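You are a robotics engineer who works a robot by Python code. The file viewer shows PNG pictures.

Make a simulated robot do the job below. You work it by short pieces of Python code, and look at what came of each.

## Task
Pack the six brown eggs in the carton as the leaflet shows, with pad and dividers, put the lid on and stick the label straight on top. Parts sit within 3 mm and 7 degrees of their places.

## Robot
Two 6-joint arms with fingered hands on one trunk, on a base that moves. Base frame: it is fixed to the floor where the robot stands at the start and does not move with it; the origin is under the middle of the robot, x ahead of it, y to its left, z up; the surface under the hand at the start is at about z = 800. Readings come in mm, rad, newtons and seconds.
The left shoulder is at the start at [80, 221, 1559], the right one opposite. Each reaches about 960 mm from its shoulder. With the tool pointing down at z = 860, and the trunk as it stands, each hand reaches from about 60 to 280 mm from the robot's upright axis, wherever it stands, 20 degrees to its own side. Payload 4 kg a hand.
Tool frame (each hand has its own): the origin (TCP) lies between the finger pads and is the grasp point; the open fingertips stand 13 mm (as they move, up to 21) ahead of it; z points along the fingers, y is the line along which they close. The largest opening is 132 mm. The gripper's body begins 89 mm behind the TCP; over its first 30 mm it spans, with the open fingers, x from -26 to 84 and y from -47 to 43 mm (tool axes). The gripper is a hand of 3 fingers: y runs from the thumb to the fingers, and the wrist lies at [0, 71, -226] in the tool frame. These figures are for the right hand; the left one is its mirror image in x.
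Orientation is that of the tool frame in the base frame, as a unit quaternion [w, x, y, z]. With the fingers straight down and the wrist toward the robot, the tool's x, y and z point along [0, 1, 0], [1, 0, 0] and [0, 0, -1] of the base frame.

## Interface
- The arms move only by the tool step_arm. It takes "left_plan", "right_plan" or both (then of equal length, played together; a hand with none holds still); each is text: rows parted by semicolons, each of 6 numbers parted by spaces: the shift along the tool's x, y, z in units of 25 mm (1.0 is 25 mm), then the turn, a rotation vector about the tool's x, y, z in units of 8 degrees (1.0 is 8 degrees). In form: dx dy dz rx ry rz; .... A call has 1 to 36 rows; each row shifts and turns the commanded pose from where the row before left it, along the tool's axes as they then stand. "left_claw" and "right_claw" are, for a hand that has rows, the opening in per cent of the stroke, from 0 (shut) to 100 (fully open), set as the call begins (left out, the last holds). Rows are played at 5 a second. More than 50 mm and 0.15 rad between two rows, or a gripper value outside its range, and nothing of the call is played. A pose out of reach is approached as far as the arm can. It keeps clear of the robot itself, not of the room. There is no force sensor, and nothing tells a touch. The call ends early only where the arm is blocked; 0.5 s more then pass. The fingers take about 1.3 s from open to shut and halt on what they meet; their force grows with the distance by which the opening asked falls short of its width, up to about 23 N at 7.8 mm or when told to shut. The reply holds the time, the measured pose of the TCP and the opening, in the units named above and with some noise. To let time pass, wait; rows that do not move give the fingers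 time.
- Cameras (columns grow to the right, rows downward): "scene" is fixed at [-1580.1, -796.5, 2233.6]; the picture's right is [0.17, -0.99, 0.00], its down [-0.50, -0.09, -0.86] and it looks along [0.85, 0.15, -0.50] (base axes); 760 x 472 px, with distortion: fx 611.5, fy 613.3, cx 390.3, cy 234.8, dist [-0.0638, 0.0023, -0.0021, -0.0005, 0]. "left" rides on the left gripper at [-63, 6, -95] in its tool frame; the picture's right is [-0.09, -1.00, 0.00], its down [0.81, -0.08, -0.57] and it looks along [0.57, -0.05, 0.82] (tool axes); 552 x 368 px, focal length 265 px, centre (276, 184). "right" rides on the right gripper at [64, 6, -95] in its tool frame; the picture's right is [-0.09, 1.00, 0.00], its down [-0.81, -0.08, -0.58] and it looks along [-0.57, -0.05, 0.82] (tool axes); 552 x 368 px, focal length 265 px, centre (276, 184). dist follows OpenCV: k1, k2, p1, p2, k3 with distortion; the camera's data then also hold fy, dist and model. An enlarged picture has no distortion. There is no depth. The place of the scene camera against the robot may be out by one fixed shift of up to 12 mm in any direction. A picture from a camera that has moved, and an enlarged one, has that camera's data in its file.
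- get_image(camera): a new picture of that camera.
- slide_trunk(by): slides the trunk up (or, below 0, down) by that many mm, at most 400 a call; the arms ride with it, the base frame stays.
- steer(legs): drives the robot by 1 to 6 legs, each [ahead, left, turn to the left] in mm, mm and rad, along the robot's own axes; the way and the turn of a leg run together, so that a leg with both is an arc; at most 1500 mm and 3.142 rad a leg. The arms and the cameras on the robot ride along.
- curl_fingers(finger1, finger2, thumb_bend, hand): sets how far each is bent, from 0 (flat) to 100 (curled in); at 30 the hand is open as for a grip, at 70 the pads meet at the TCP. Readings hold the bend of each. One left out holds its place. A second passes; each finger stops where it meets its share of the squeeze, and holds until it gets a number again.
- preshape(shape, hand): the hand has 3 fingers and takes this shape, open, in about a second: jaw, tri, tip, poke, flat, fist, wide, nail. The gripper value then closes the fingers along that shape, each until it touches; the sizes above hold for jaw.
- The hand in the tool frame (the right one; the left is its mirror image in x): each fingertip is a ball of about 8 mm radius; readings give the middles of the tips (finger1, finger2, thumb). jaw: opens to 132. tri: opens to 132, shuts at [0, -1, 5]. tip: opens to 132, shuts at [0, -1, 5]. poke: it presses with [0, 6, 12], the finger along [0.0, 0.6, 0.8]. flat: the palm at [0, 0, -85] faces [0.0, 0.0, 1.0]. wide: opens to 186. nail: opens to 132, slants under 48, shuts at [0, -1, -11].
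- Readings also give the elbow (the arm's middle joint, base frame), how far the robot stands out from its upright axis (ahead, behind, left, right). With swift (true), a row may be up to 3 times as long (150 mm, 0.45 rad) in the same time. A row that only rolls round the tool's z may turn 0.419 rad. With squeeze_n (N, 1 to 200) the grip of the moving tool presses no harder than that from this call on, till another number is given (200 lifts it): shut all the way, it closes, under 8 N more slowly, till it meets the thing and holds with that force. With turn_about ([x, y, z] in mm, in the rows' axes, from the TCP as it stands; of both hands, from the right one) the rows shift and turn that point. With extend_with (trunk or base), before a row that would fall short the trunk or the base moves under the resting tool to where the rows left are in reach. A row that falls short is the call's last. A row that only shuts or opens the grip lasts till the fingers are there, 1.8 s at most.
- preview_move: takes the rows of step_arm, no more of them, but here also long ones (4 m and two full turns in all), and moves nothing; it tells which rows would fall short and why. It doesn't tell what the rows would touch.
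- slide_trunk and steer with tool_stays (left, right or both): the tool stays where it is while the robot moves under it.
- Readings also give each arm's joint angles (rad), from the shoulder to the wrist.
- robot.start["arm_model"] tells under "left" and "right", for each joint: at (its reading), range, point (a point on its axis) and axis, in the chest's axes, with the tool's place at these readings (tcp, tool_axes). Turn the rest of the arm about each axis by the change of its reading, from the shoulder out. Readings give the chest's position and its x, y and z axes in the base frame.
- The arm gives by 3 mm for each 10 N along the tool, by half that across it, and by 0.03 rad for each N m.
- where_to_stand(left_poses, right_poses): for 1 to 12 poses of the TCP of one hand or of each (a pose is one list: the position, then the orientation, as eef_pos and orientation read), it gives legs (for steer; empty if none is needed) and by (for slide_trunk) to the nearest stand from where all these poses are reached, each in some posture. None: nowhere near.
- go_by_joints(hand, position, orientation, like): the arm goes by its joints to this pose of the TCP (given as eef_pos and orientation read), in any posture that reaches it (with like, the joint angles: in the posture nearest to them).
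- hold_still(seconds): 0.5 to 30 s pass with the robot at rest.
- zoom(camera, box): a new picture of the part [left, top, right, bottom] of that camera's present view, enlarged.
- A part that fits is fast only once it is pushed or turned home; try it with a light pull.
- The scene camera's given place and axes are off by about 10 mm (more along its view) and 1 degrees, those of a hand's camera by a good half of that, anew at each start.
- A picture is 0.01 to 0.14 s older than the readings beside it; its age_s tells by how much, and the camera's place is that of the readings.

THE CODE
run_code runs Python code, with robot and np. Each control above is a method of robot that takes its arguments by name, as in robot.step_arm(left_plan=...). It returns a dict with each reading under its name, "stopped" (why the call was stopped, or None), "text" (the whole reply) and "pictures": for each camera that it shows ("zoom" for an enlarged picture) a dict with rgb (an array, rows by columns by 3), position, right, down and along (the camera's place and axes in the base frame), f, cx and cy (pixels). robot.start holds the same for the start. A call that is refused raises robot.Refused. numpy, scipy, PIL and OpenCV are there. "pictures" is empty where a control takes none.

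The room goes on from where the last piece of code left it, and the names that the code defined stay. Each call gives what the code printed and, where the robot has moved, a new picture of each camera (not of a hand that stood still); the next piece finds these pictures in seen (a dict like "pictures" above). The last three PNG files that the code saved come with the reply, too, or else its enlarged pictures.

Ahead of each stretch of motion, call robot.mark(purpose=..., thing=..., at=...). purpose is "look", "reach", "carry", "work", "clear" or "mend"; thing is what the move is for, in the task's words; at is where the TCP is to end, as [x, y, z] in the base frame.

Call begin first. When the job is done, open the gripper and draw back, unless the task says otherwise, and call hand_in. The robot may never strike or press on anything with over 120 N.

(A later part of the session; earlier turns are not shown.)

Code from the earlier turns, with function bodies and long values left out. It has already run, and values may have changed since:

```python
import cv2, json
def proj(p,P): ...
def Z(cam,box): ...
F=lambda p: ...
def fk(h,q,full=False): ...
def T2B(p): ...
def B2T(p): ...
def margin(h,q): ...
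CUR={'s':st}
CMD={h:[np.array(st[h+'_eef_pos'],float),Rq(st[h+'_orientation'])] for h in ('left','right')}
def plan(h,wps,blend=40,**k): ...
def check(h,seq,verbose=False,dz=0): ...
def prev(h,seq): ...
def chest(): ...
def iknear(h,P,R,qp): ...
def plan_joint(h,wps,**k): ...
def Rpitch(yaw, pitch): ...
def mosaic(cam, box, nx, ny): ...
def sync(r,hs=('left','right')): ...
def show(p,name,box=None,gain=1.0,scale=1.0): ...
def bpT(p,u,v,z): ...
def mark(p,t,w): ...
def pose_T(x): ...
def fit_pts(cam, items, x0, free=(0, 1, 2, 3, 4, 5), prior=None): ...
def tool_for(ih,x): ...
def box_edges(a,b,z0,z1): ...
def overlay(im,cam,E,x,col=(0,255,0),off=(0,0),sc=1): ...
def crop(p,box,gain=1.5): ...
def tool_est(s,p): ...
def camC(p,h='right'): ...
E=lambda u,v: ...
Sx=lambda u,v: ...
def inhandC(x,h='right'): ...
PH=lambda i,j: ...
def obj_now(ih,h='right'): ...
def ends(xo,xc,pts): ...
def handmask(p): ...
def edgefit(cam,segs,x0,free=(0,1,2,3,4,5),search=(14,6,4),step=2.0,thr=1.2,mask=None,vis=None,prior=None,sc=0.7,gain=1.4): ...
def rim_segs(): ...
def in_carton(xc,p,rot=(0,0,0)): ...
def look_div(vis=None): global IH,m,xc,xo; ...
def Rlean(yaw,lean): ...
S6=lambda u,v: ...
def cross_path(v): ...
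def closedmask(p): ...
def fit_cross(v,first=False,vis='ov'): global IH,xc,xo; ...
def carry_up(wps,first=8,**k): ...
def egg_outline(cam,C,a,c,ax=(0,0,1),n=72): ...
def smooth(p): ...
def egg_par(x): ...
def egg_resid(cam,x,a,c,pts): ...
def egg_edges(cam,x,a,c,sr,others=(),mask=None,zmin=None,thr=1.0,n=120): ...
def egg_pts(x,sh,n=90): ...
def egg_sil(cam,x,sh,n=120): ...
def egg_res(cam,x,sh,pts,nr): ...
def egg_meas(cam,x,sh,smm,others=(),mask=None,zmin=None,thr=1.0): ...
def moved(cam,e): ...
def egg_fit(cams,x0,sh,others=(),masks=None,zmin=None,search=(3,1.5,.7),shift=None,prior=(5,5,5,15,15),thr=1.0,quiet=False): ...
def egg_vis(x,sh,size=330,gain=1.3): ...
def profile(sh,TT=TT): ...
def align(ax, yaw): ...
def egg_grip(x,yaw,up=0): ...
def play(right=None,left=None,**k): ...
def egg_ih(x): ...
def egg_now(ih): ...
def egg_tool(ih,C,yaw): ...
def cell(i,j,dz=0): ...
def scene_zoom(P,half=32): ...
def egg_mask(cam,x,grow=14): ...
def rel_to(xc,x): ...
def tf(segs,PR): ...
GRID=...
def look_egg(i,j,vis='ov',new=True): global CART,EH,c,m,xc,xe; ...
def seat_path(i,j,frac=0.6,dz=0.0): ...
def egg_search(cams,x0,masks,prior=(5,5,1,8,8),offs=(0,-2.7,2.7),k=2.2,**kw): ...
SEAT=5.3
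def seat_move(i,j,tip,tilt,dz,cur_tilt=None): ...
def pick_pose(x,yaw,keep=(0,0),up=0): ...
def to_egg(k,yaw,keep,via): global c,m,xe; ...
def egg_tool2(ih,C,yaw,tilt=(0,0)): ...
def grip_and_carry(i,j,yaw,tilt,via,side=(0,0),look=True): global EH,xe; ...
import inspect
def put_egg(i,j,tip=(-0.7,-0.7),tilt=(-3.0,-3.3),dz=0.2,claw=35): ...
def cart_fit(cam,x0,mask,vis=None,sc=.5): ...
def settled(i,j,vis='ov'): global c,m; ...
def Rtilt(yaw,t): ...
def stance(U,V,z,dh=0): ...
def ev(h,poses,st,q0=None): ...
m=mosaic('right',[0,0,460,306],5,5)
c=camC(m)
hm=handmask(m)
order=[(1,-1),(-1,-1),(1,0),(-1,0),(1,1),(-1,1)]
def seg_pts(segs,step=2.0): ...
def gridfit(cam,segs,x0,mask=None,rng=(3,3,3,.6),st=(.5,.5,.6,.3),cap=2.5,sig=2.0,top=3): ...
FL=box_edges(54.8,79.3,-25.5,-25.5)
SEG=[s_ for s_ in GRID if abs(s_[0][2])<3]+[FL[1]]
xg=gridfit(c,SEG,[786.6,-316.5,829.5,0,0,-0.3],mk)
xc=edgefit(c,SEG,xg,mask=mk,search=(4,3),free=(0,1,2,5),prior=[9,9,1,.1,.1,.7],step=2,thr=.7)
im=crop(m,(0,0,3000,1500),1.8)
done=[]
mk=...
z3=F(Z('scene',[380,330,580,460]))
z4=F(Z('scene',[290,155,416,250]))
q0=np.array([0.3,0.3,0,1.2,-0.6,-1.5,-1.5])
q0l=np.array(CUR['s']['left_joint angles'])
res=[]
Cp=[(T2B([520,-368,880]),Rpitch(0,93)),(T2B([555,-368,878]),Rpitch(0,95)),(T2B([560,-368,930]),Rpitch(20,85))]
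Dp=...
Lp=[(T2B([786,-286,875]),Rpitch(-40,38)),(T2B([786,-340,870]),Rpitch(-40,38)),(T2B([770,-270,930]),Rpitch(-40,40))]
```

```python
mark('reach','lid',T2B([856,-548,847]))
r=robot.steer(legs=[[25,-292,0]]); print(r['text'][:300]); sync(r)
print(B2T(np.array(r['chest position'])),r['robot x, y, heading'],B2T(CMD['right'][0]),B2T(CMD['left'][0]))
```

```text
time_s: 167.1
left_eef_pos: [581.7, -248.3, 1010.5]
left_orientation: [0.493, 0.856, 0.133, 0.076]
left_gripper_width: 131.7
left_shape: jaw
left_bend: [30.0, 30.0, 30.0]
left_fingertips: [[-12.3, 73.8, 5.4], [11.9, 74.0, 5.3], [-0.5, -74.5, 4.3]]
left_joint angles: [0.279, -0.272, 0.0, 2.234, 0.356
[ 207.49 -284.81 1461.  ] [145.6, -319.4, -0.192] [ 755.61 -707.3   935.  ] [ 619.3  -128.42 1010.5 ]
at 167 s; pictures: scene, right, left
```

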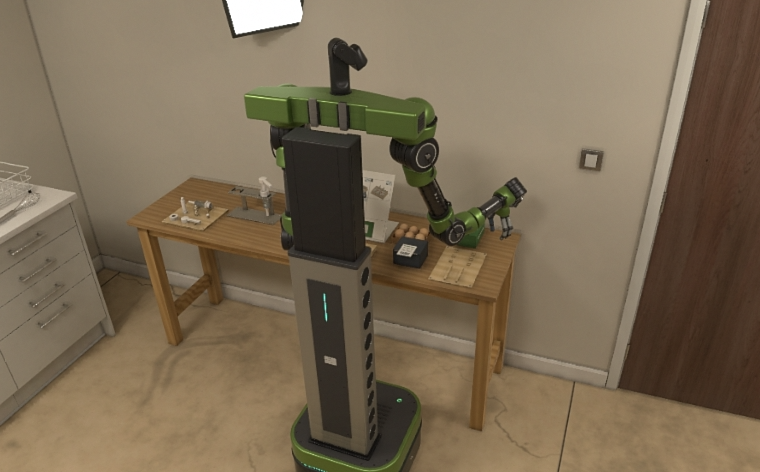

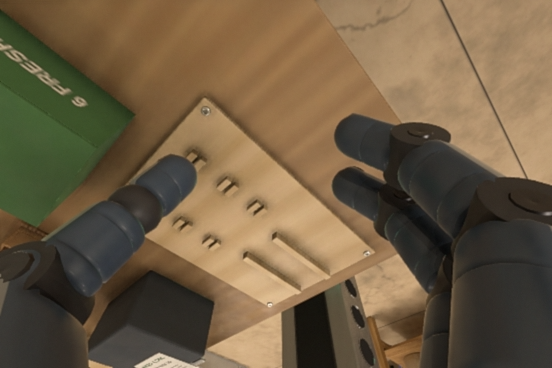

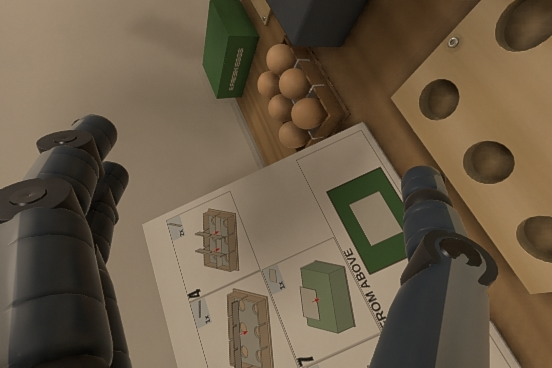

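```python
zl=Z('left',[310,150,430,290]); show(crop(zl,(0,0,2000,2000),1.8),'lab',scale=2)
m=mosaic('right',[0,0,184,245],2,4); CMD['right']=list(tool_est(CUR['s'],m)); print(B2T(CMD['right'][0]))
HPTS=np.array([[x,y,z] for x in (-28,28) for y,z in ((-84,5),(82,5),(-70,-45),(70,-45),(-47,-138),(50,-138))]+[[90,-25,-80],[90,30,-80],[90,-25,-120],[90,30,-120]],float)
def extents(h,seq,pts=HPTS):
    out=[]
    for P,R in seq:
        X=np.array([B2T(P+R@(p*([1,1,1] if h=='right' else [-1,1,1]))) for p in pts]); w=B2T(P+R@np.array([0,71,-226.]))
        out.append(np.r_[B2T(P),X.min(0),X.max(0),w])
    return np.array(out)
TL=5;OFF=36
wl=(T2B([892.5-OFF,-548,903]),Rtilt(90,TL))
qa=np.array(CUR['s']['right_joint angles']); qb=iknear('right',*wl,q0); print(qa,qb)
ch,Rc=chest()
qm=(qa+qb)/2+np.array([0,-0.12,0,0.15,0,-0.15,0]); p,R_=fk('right',qm); wm=(ch+Rc@p,Rc@R_)
s=plan_joint('right',[wm,wl],v=42,w=.14); check('right',s); print(extents('right',s).round())
```

```text
[ 754.82 -706.73  934.54]
[ 0.55  0.32  0.    1.49  0.7  -1.68  1.81] [-0.04  0.63  0.    0.89 -0.7  -1.63 -1.56]
right 31 rows; min margin 0.22 max step 0.12 end q [-0.04  0.63  0.    0.89 -0.7  -1.63 -1.56]
[[ 757. -709.  932.  687. -792.  925.  844. -624. 1072.  713. -760. 1159.]
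 [ 762. -712.  928.  696. -798.  916.  849. -627. 1071.  718. -753. 1158.]
 [ 768. -716.  925.  709. -802.  906.  855. -630. 1070.  724. -744. 1156.]
 [ 775. -719.  922.  719. -804.  897.  860. -633. 1069.  730. -736. 1153.]
 [ 782. -720.  919.  725. -803.  889.  863. -634. 1068.  735. -727. 1151.]
 [ 790. -720.  917.  732. -800.  882.  865. -632. 1067.  741. -718. 1149.]
 [ 797. -718.  916.  736. -799.  876.  867. -625. 1065.  746. -708. 1147.]
 [ 805. -715.  915.  733. -797.  871.  872. -617. 1064.  750. -699. 1145.]
 [ 812. -710.  914.  729. -793.  866.  875. -610. 1062.  755. -690. 1143.]
 [ 819. -704.  913.  727. -785.  863.  877. -598. 1060.  760. -680. 1141.]
 [ 825. -697.  911.  724. -775.  859.  887. -584. 1058.  764. -671. 1139.]
 [ 831. -689.  910.  723. -762.  857.  898. -571. 1055.  768. -661. 1137.]
 [ 837. -680.  908.  724. -748.  855.  908. -560. 1052.  773. -652. 1135.]
 [ 843. -671.  907.  726. -731.  854.  917. -551. 1050.  778. -642. 1133.]
 [ 849. -661.  905.  730. -713.  853.  924. -543. 1047.  784. -633. 1131.]
 [ 855. -650.  904.  735. -694.  851.  930. -537. 1047.  790. -624. 1130.]
 [ 860. -640.  902.  743. -674.  849.  935. -533. 1046.  797. -614. 1129.]
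 [ 866. -630.  900.  752. -663.  848.  938. -527. 1046.  804. -605. 1128.]
 [ 871. -619.  899.  755. -663.  848.  946. -520. 1045.  811. -595. 1127.]
 [ 875. -609.  898.  759. -662.  848.  952. -513. 1045.  819. -586. 1127.]
 [ 877. -599.  896.  764. -660.  850.  955. -508. 1045.  826. -576. 1126.]
 [ 879. -590.  895.  762. -658.  852.  956. -503. 1044.  833. -566. 1126.]
 [ 879. -581.  894.  760. -656.  854.  954. -500. 1043.  839. -555. 1126.]
 [ 878. -574.  893.  758. -653.  858.  950. -494. 1042.  846. -545. 1126.]
 [ 876. -567.  893.  757. -650.  862.  943. -484. 1041.  851. -534. 1126.]
 [ 873. -561.  893.  758. -647.  868.  935. -475. 1040.  857. -524. 1126.]
 [ 870. -556.  894.  760. -643.  874.  924. -469. 1040.  862. -513. 1127.]
 [ 866. -552.  895.  764. -640.  881.  913. -466. 1039.  867. -502. 1127.]
 [ 861. -550.  898.  769. -636.  889.  900. -465. 1039.  871. -491. 1127.]
 [ 858. -548.  901.  772. -633.  893.  896. -465. 1041.  875. -482. 1128.]
 [ 857. -548.  903.  774. -632.  896.  896. -466. 1043.  876. -477. 1128.]]
at 167 s; pictures: lab.png
```

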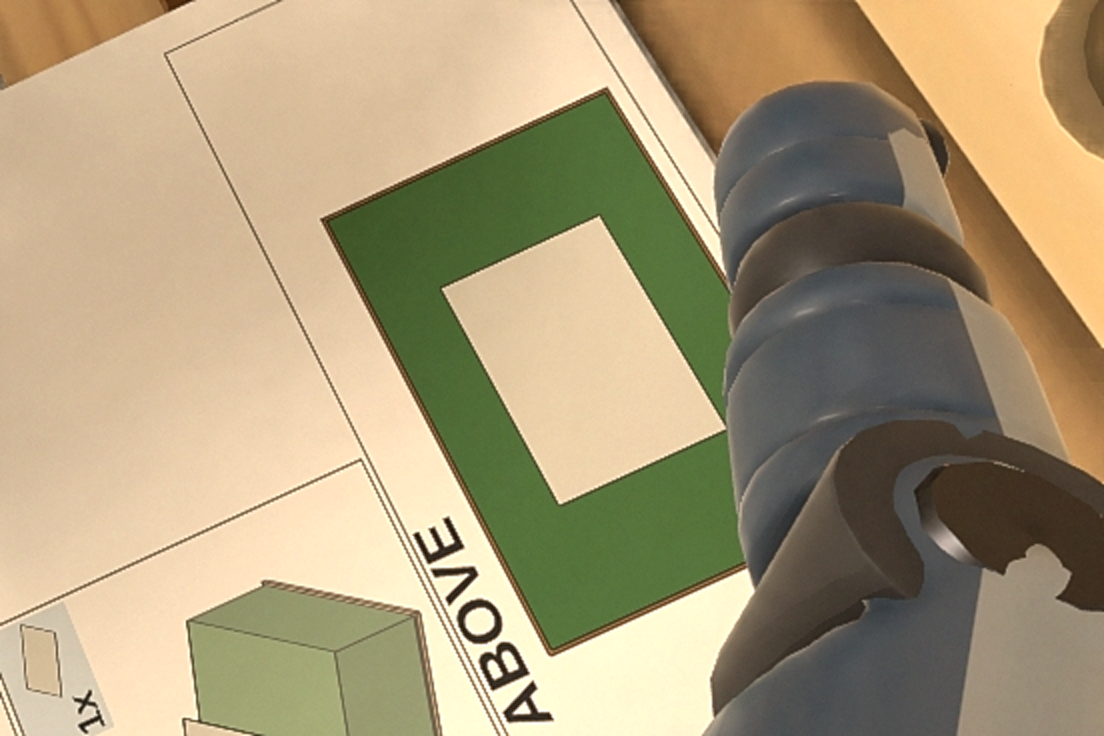

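```python
n=len(s); s2=[(P+[0,0,42*np.sin(np.pi*((k+1)/n)**1.25)**0.8 if k<n-1 else 0],R) for k,(P,R) in enumerate(s)]
check('right',s2); E=extents('right',s2); print(E[:,5].round(),E[:,6].max())
assert E[:,5].min()>882
mark('reach','lid',T2B([892.5-OFF,-548,847]))
r=play(right=s2,right_claw=100)
m=mosaic('right',[0,0,552,368],6,6); c=camC(m); show(crop(m,(0,0,4000,3000),1.5),'ov',scale=.5)
```

```text
right 31 rows; min margin 0.11 max step 0.12 end q [-0.04  0.63  0.    0.89 -0.7  -1.63 -1.56]
[928. 923. 916. 911. 906. 902. 899. 897. 895. 894. 893. 893. 893. 893. 893. 892. 891. 890. 890. 889. 890. 890. 891. 892. 893. 895. 897. 900. 903.
 901. 896.] 956.11682874569
right T [ 855.95 -546.7   903.5 ] err [-0.55  1.3   0.5 ] rot err deg [-0.24 -0.3   0.03] w 130.2 q [-0.04, 0.609, 0.0, 0.939, -0.698, -1.646, -1.571]
t 173.8 stopped None chest z 1460.9
at 174 s; pictures: scene, right, ov.png
```

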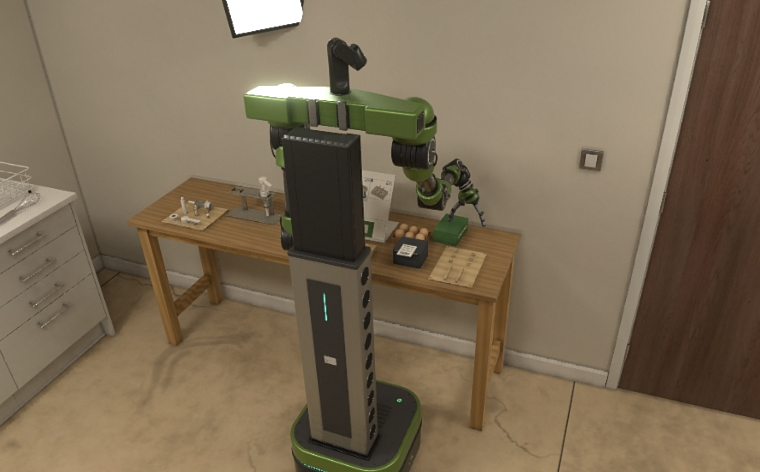

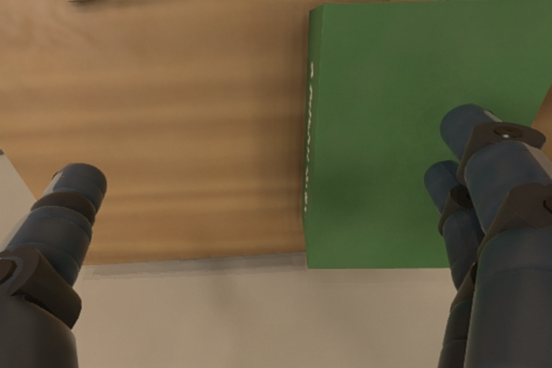

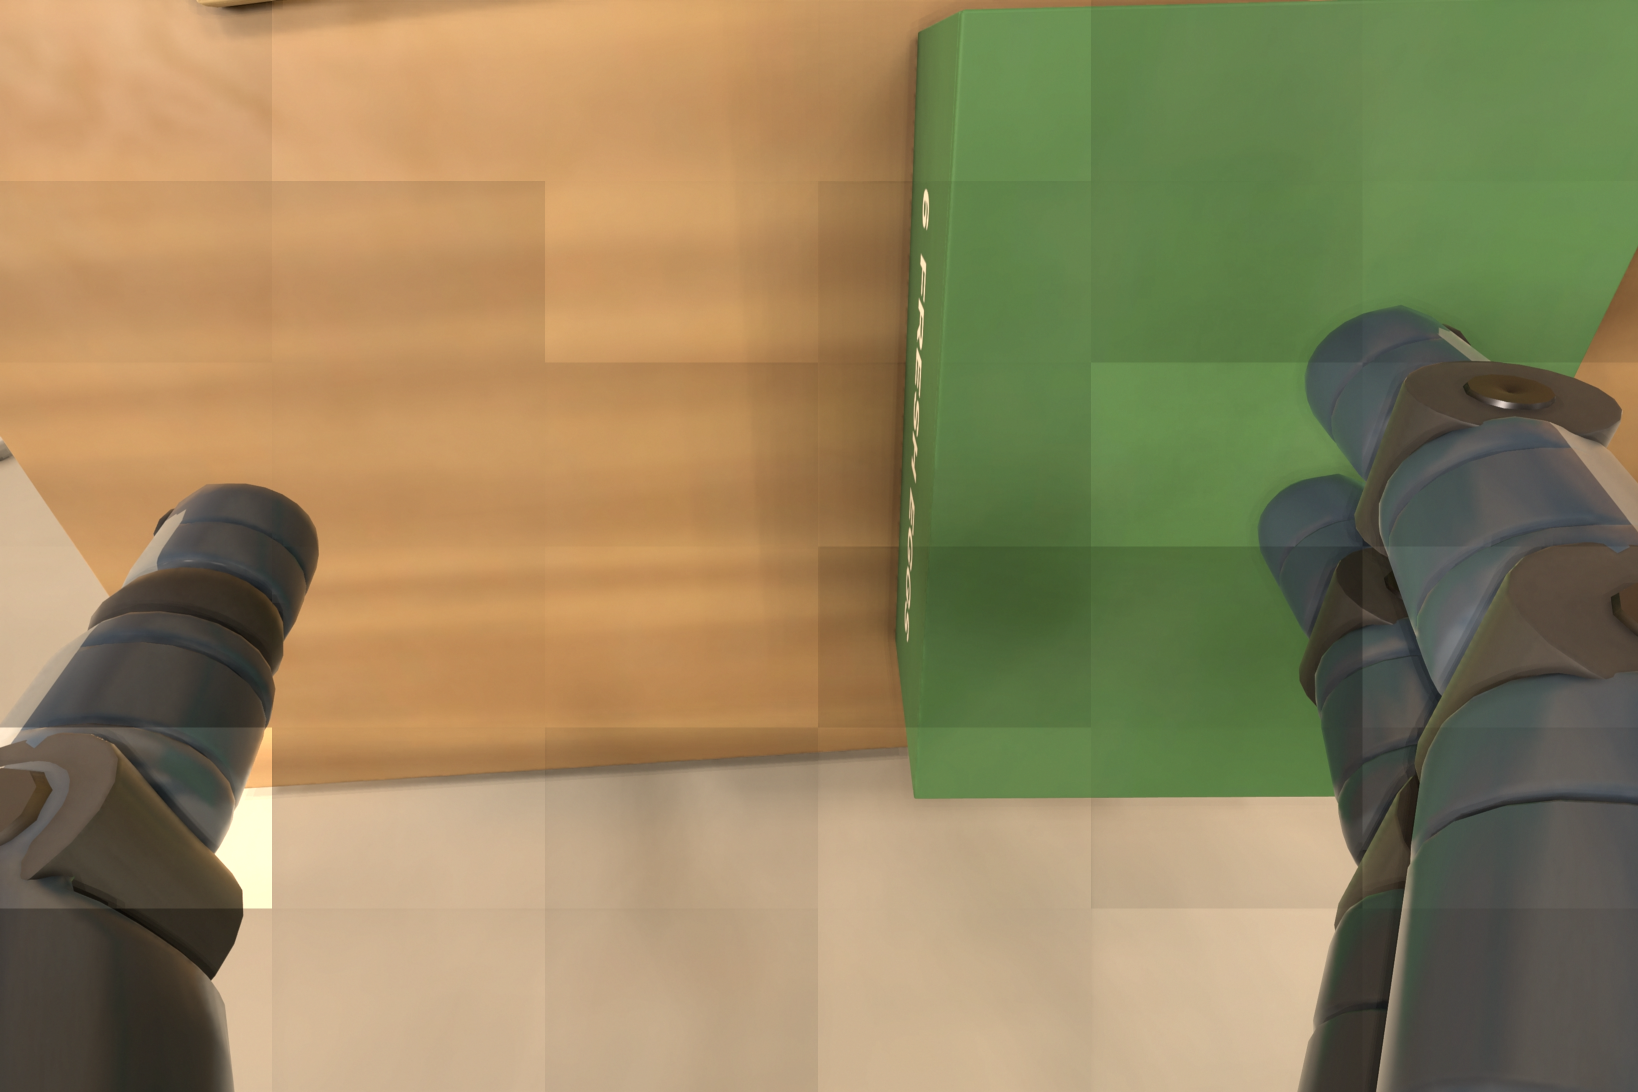

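```python
print(r['text'])
zs=F(Z('scene',[380,180,506,265])); show(crop(zs,(0,0,2000,2000),1.4),'s1',scale=2)
ml=mosaic('left',[184,0,368,184],2,3); show(crop(ml,(0,0,2000,2000),1.8),'l1',scale=1)
LA,LB,LH=78.2,53.5,60.5   # lid half length, half width, height; origin: middle of the top face, x along its length
it=[('p',(-LA,-LB,0),(963*2,12*2)),('p',(-LA,-LB,-LH),(919*2,33*2)),('p',(LA,-LB,0),(915*2,798*2)),('p',(LA,-LB,-LH),(896*2,640*2)),('l',(LA,-LB,0),(LA,LB,0),(1330*2,796*2)),('l',(LA,LB,0),(-LA,LB,0),(1610*2,305*2)),('l',(-LA,-LB,0),(-LA,LB,0),(1300*2,2*2))]
xl=fit_pts(c,it,[892,-475,862,0,0,0],free=(0,1,2,5))
```

```text
time_s: 173.8
left_eef_pos: [580.5, -246.2, 1010.1]
left_orientation: [0.494, 0.856, 0.133, 0.075]
left_gripper_width: 131.7
left_shape: jaw
left_bend: [30.0, 30.0, 30.0]
left_fingertips: [[-12.3, 73.8, 5.4], [11.9, 74.0, 5.3], [-0.5, -74.5, 4.3]]
left_joint angles: [0.281, -0.274, 0.0, 2.236, 0.356, -1.862, -1.232]
left_elbow: [201.6, -121.0, 1088.9]
right_eef_pos: [731.0, -705.1, 903.5]
right_orientation: [-0.041, 0.099, 0.994, 0.002]
right_gripper_width: 130.2
right_shape: jaw
right_bend: [30.0, 30.0, 31.0]
right_fingertips: [[12.2, 73.7, 5.1], [-11.6, 74.7, 5.3], [0.5, -75.6, 4.9]]
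right_joint angles: [-0.04, 0.609, 0.0, 0.939, -0.698, -1.646, -1.571]
right_elbow: [421.4, -588.9, 1174.9]
right joints allow a turn about the tool's z of: [0.698, -1.396]
trunk travel left (down, up): [-714.0, 126.0]
robot x, y, heading: [145.6, -319.3, -0.192]
stands out: [712.0, 290.0, 349.0, 355.0]
chest position: [147.7, -318.2, 1460.9]
chest axes: [[0.9816, -0.1911, -0.0022], [0.1911, 0.9816, 0.0], [0.0022, -0.0004, 1.0]]
pose [ 882.28 -470.88  862.61    0.      0.     -3.81] rms px 4.6 max 8.9
at 174 s; pictures: s1.png, l1.png
```

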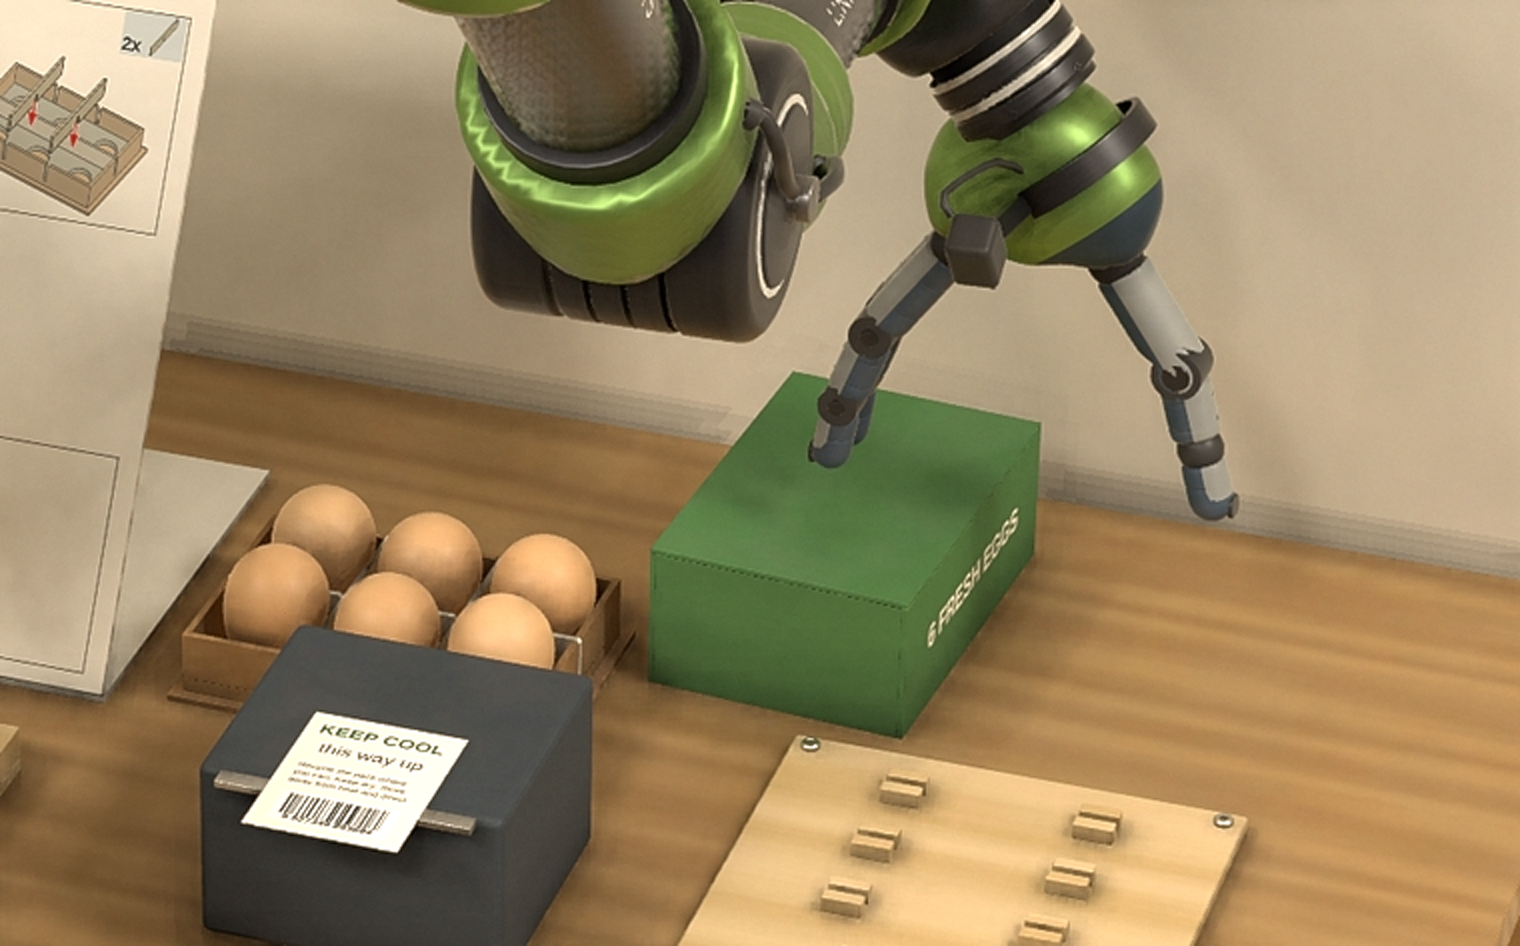

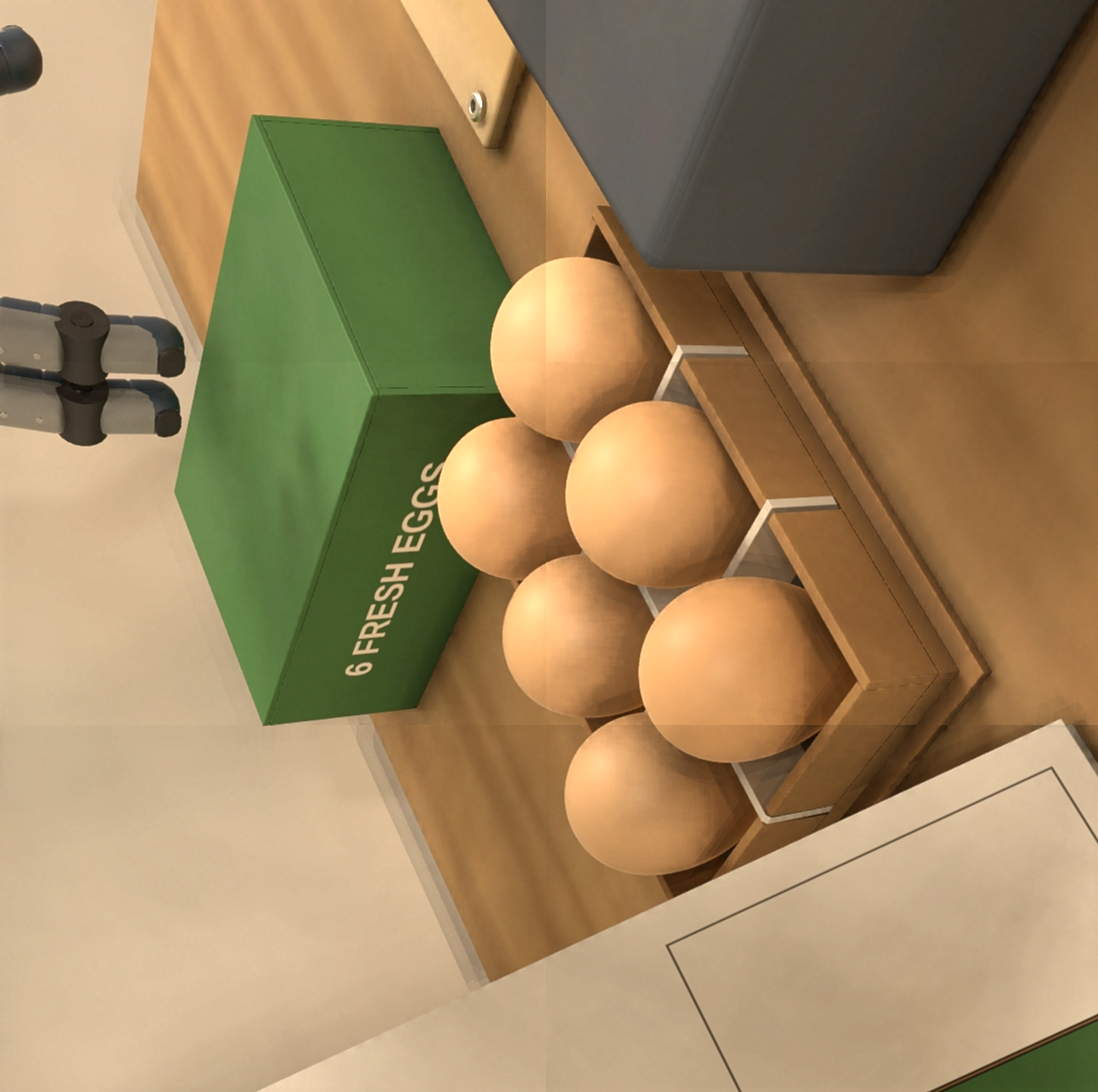

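```python
def lid_edges(LA,LB,LH,which):
    T={'near':((-LA,-LB,0),(-LA,LB,0)),'far':((LA,-LB,0),(LA,LB,0)),'right':((-LA,-LB,0),(LA,-LB,0)),'left':((-LA,LB,0),(LA,LB,0)),
       'nearb':((-LA,-LB,-LH),(-LA,LB,-LH)),'rightb':((-LA,-LB,-LH),(LA,-LB,-LH)),'leftb':((-LA,LB,-LH),(LA,LB,-LH)),'farb':((LA,-LB,-LH),(LA,LB,-LH)),
       'nr':((-LA,-LB,0),(-LA,-LB,-LH)),'fr':((LA,-LB,0),(LA,-LB,-LH)),'nl':((-LA,LB,0),(-LA,LB,-LH)),'fl':((LA,LB,0),(LA,LB,-LH))}
    return [T[k] for k in which]
def bluemask(cam,grow=15):
    a=cv2.GaussianBlur(cam['rgb'].astype(np.float32),(0,0),3); R_,G_,B_=a[...,0],a[...,1],a[...,2]
    k=(B_>0.8*G_)&(B_>0.8*R_)&(a.mean(2)<90)
    return cv2.dilate(k.astype(np.uint8),np.ones((grow*2+1,grow*2+1),np.uint8))>0
mk=bluemask(c)
xl=edgefit(c,lid_edges(LA,LB,LH,['near','far','right','left','rightb','nr','fr']),xl,mask=mk,search=(14,8,4),free=(0,1,2,5),thr=.7,vis='ov',sc=.5)
def lid_tool(x,off=OFF,dz=-10,t=TL):
    P,R=pose_T(np.r_[x[:3],0,0,x[5]]); return (P+R@np.array([-off,0,dz]),Rtilt(90+x[5],t))
wg=lid_tool(xl); print(B2T(wg[0]))
s=plan('right',[lid_tool(xl,dz=36),wg],blend=14,v=30,vend=9,endlen=22); check('right',s)
for P,R in s: print(B2T(P))
```

```text
edgefit [ 882.18 -471.31  862.32    0.      0.     -3.86] n 255 of 400 med px 0.36
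[ 846.26 -468.89  852.32]
right 9 rows; min margin 0.30 max step 0.07 end q [-0.17  0.72  0.    0.58 -0.65 -1.58 -1.27]
[ 855.14 -537.5   902.38]
[ 852.42 -516.49  901.14]
[ 849.03 -490.24  899.58]
[ 846.46 -470.4   891.77]
[ 846.26 -468.89  878.34]
[ 846.26 -468.89  869.82]
[ 846.26 -468.89  861.87]
[ 846.26 -468.89  855.5 ]
[ 846.26 -468.89  852.32]
at 174 s; pictures: ov.png
```

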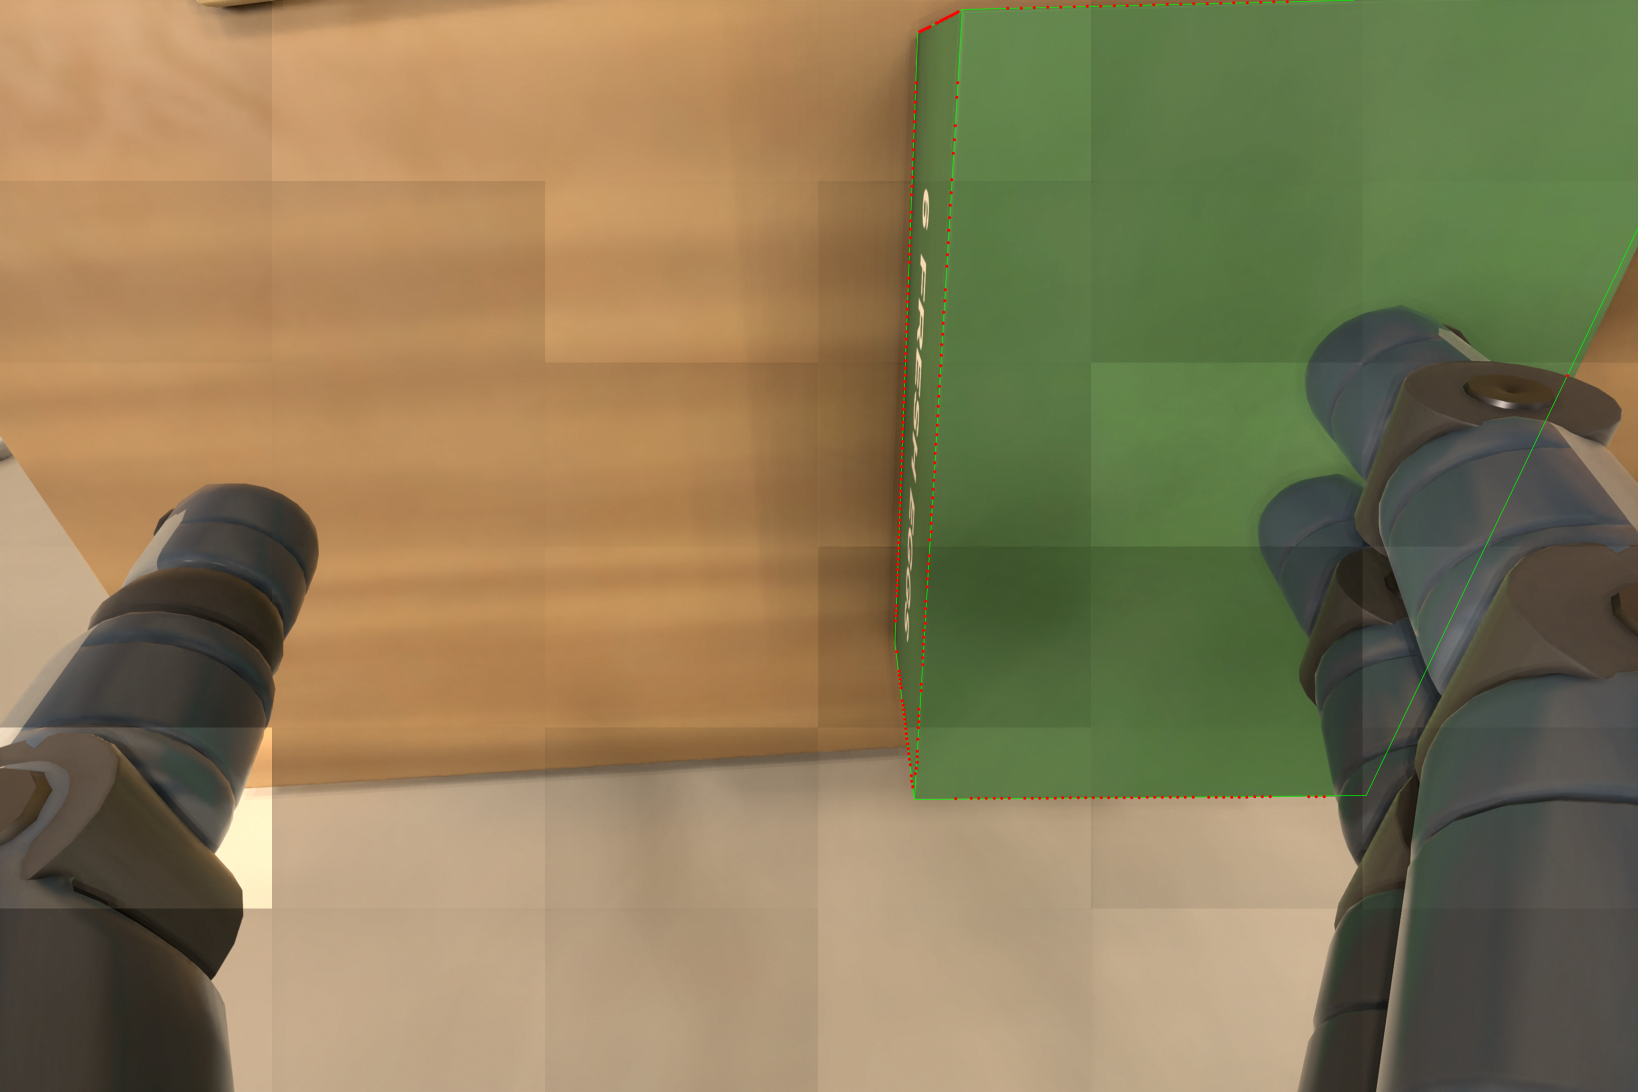

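```python
mark('reach','lid',wg)
r=play(right=s,right_claw=92); print(r['right_fingertips'])
m=mosaic('right',[0,0,552,368],6,6); c=camC(m); mk=bluemask(c)
xl2=edgefit(c,lid_edges(LA,LB,LH,['near','far','right','left','nearb']),xl,mask=mk,search=(30,14,6,4),free=(0,1,2,5),thr=.7,vis='ov',sc=.5)
```

```text
right T [ 847.92 -465.89  852.2 ] err [ 1.65  2.99 -0.12] rot err deg [-0.3  -0.16  0.32] w 121.5 q [-0.176, 0.695, 0.0, 0.632, -0.658, -1.599, -1.281]
t 176.1 stopped None chest z 1460.9
[[11.8, 68.5, 4.7], [-12.0, 68.3, 5.1], [0.6, -67.7, 3.6]]
edgefit [ 881.88 -472.35  863.96    0.      0.     -4.1 ] n 210 of 315 med px 0.26
at 176 s; pictures: scene, right, ov.png
```

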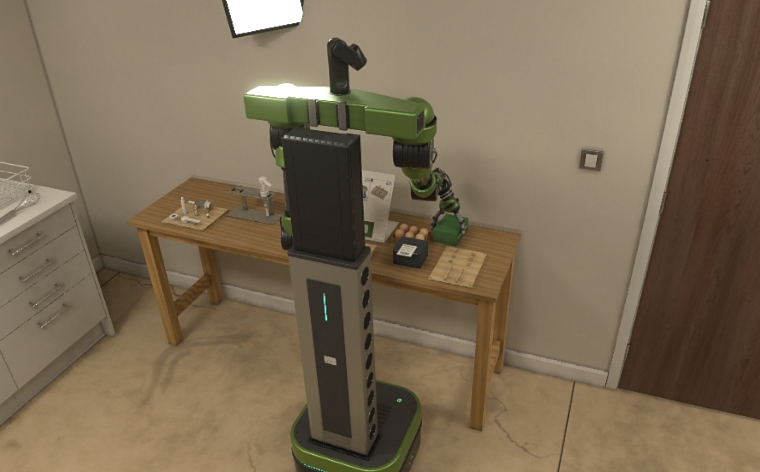

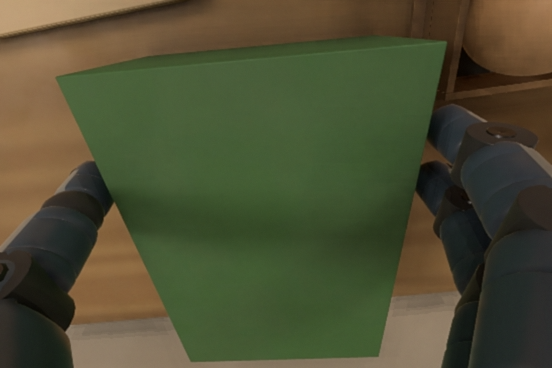

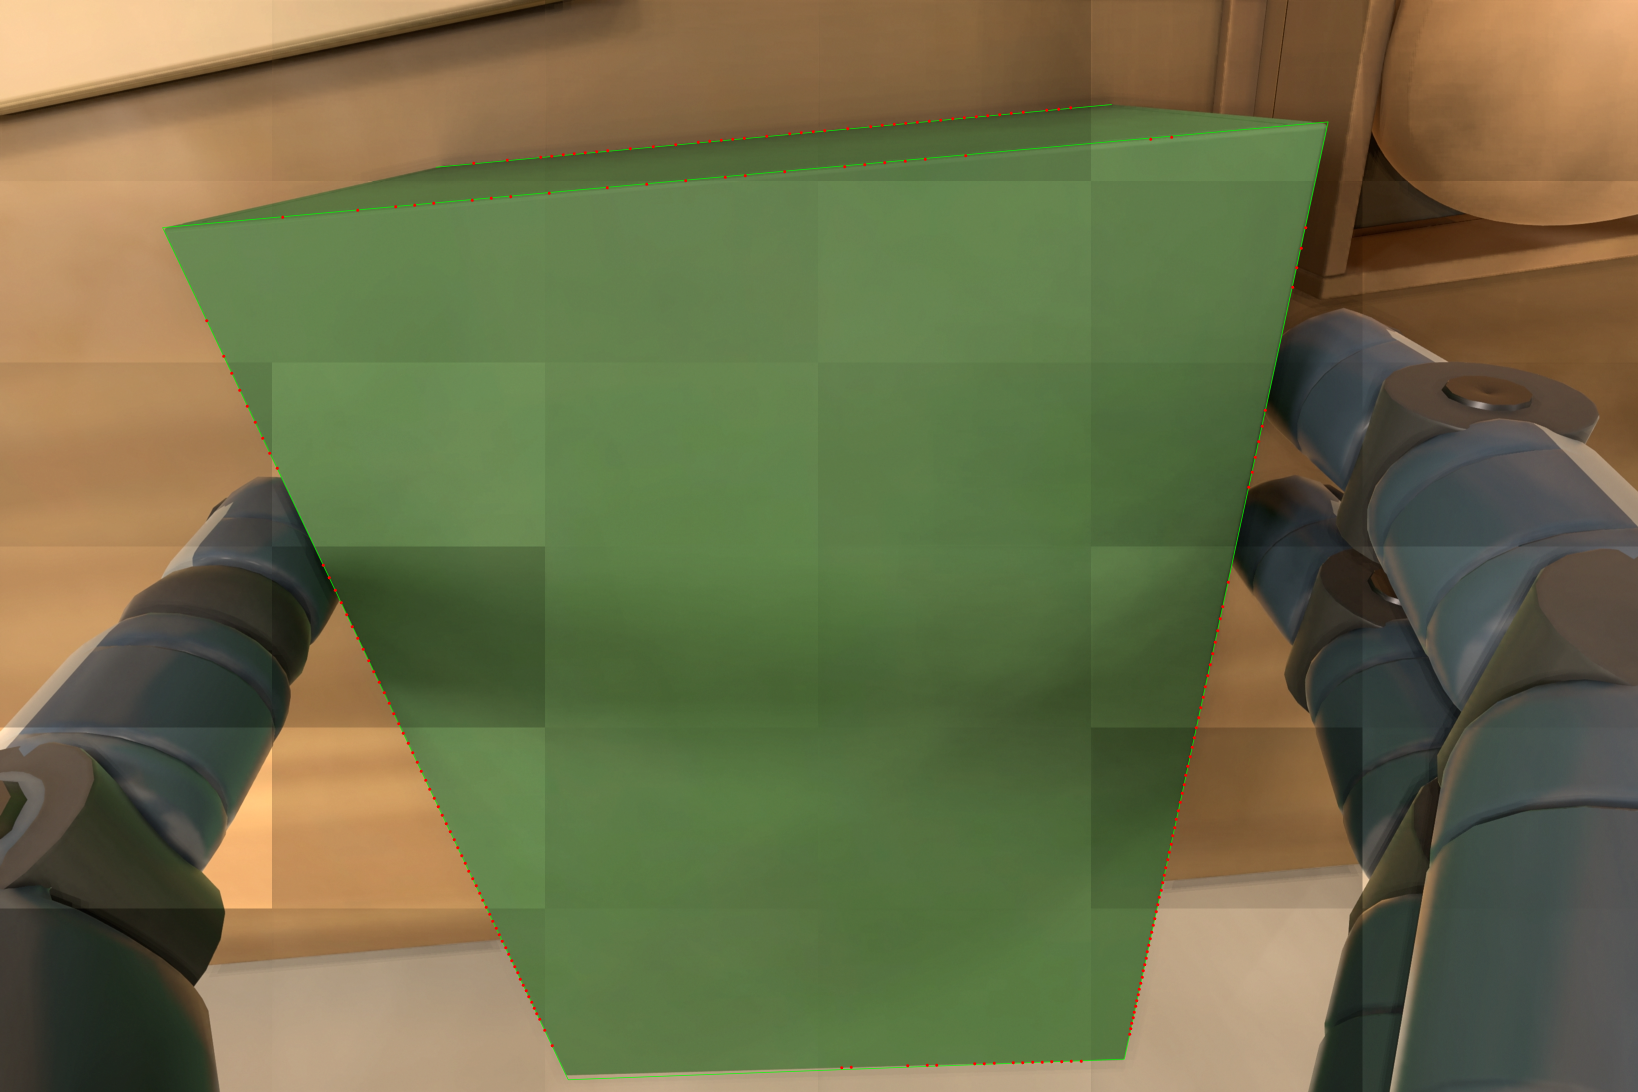

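```python
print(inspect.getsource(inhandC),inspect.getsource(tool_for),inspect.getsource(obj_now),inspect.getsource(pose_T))
r=play(right=[tuple(CMD['right'])],right_claw=0,squeeze_n=16,quiet=True); print(r['right_gripper_width'],r['right_fingertips'])
m=mosaic('right',[0,0,552,368],6,6); c=camC(m); mk=bluemask(c)
xl3=edgefit(c,lid_edges(LA,LB,LH,['near','far','right','left','nearb','nr','nl']),xl2,mask=mk,search=(30,14,6,4),thr=.7,prior=[9,9,9,1,1,9])
IHL=inhandC(xl3)
CART=np.array([786.3,-316.3,831.0,0,0,-0.3])
def lid_at(dz,d=(0,0),xc=None):   # dz: lid's lower edge above the carton's rim
    xc=CART if xc is None else xc
    return np.array([xc[0]+d[0],xc[1]+d[1],xc[2]+dz+LH,0,0,xc[5]+90])
up=xl3.copy(); up[2]+=70; up[3:5]=0
wps=[tool_for(IHL,up),tool_for(IHL,np.array([830,-395,936,0,0,45.])),tool_for(IHL,lid_at(42,(0,-4))),tool_for(IHL,lid_at(33))]
s=carry_up(wps,first=8,blend=14,v=32,w=.12,vend=8,endlen=10); check('right',s)
for P,R in s:
    Pl=P+R@IHL[0]; Rl=R@IHL[1]; X=np.array([B2T(Pl+Rl@np.array([a*LA,b*LB,-LH])) for a in (-1,1) for b in (-1,1)]); print(B2T(P).round(),X.min(0).round(),X.max(0).round())
```

```text
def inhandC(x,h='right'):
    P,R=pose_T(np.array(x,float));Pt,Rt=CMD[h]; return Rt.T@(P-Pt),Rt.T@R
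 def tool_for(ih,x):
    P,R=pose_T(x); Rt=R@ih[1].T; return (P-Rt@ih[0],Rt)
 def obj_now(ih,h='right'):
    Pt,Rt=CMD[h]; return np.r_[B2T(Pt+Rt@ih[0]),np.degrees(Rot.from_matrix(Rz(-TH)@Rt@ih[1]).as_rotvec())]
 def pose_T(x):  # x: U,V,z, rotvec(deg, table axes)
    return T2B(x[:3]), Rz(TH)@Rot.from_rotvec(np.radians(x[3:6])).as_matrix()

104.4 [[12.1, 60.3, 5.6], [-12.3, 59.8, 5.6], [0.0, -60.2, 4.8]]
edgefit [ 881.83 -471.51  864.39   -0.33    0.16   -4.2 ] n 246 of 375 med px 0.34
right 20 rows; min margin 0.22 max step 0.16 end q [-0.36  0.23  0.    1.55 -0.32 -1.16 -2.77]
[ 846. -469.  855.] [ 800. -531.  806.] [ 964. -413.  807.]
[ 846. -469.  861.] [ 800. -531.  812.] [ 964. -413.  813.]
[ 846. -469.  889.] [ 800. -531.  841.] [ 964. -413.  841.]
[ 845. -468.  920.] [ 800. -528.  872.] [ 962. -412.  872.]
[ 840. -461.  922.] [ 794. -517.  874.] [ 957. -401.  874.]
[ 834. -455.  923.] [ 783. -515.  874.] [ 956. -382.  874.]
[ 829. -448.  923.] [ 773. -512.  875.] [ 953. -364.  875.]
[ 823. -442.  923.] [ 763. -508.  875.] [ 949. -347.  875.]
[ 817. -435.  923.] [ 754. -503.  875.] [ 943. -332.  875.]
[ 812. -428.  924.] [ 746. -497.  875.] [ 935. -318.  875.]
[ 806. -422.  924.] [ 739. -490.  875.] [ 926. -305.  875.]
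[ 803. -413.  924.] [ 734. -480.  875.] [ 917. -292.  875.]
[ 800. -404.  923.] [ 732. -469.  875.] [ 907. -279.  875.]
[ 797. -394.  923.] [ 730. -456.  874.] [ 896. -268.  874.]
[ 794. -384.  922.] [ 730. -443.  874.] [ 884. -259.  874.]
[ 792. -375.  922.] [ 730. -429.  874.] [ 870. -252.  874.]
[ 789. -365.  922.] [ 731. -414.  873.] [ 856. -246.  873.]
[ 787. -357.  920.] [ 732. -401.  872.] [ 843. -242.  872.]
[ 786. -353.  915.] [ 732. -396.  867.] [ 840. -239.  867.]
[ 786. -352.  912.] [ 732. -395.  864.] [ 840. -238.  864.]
at 178 s; pictures: scene, right, 1659_zoom.png, 1660_zoom.png, 1661_zoom.png
```

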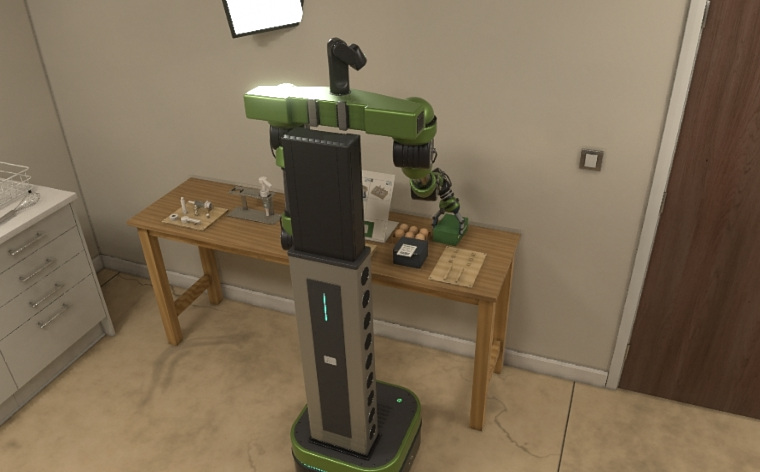

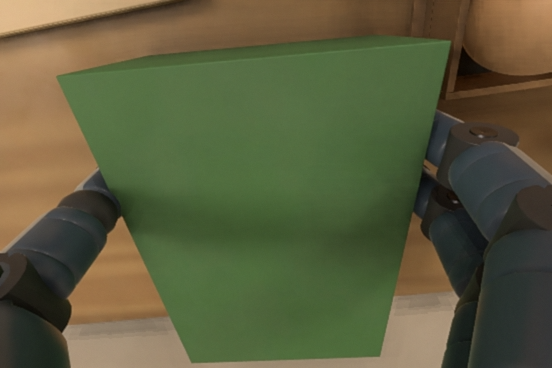

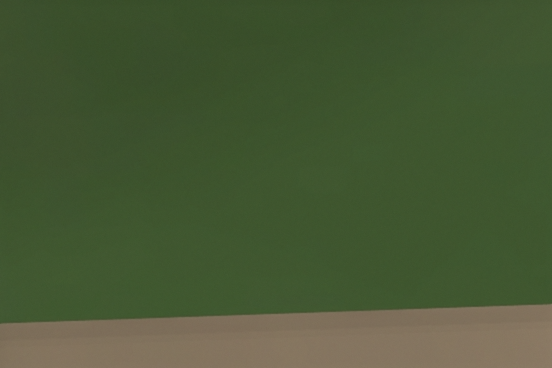

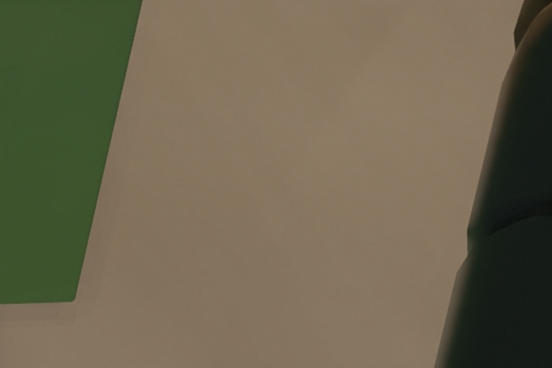

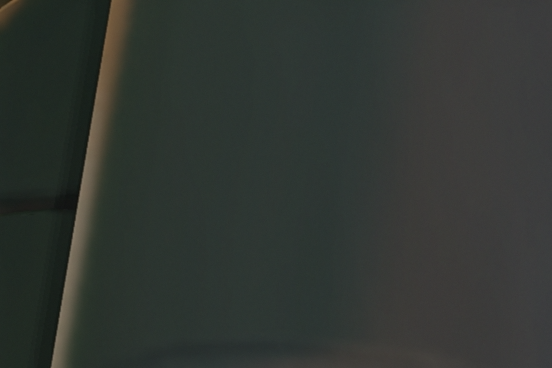

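```python
CART[2]=832.2
up=xl3.copy(); up[2]+=73; up[3:5]=0
wps=[tool_for(IHL,up),tool_for(IHL,np.array([830,-395,939,0,0,45.])),tool_for(IHL,lid_at(44,(0,-4))),tool_for(IHL,lid_at(35))]
s=carry_up(wps,first=8,blend=14,v=32,w=.12,vend=8,endlen=10); check('right',s); prev('right',s)
mark('carry','lid',tool_for(IHL,lid_at(-25.5)))
r=play(right=s); print(r['right_fingertips'])
m=mosaic('right',[0,0,552,368],6,6); c=camC(m); mk=bluemask(c)
xl4=edgefit(c,lid_edges(LA,LB,LH,['near','far','right','left','nearb','nr','nl']),obj_now(IHL),mask=mk,search=(30,14,6,4),thr=.7,prior=[9,9,9,3,3,9],vis='ov',sc=.5)
print(obj_now(IHL))
ml=mosaic('left',[184,0,368,184],2,3); show(crop(ml,(0,0,2000,2000),1.8),'l1',scale=1)
```

```text
right 20 rows; min margin 0.22 max step 0.16 end q [-0.36  0.23  0.    1.56 -0.32 -1.16 -2.77]
every row is in reach
right fingertips at the last pose, as now bent (base frame): [[640.0, -499.0, 911.0], [645.0, -476.0, 910.0], [761.0, -511.0, 910.0]]
right T [ 786.49 -349.44  916.5 ] err [0.46 2.49 0.96] rot err deg [-0.25  0.13 -0.03] w 102.8 q [-0.379, 0.225, 0.0, 1.567, -0.333, -1.176, -2.759]
t 182.3 stopped None chest z 1461.1
[[12.1, 58.7, 5.8], [-12.5, 59.1, 5.0], [-0.2, -60.7, 5.0]]
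edgefit [ 786.37 -315.93  927.37   -0.8     0.58   89.73] n 262 of 375 med px 0.41
[ 786.3 -316.3  927.7   -0.    -0.    89.7]
at 182 s; pictures: scene, right, ov.png, l1.png
```

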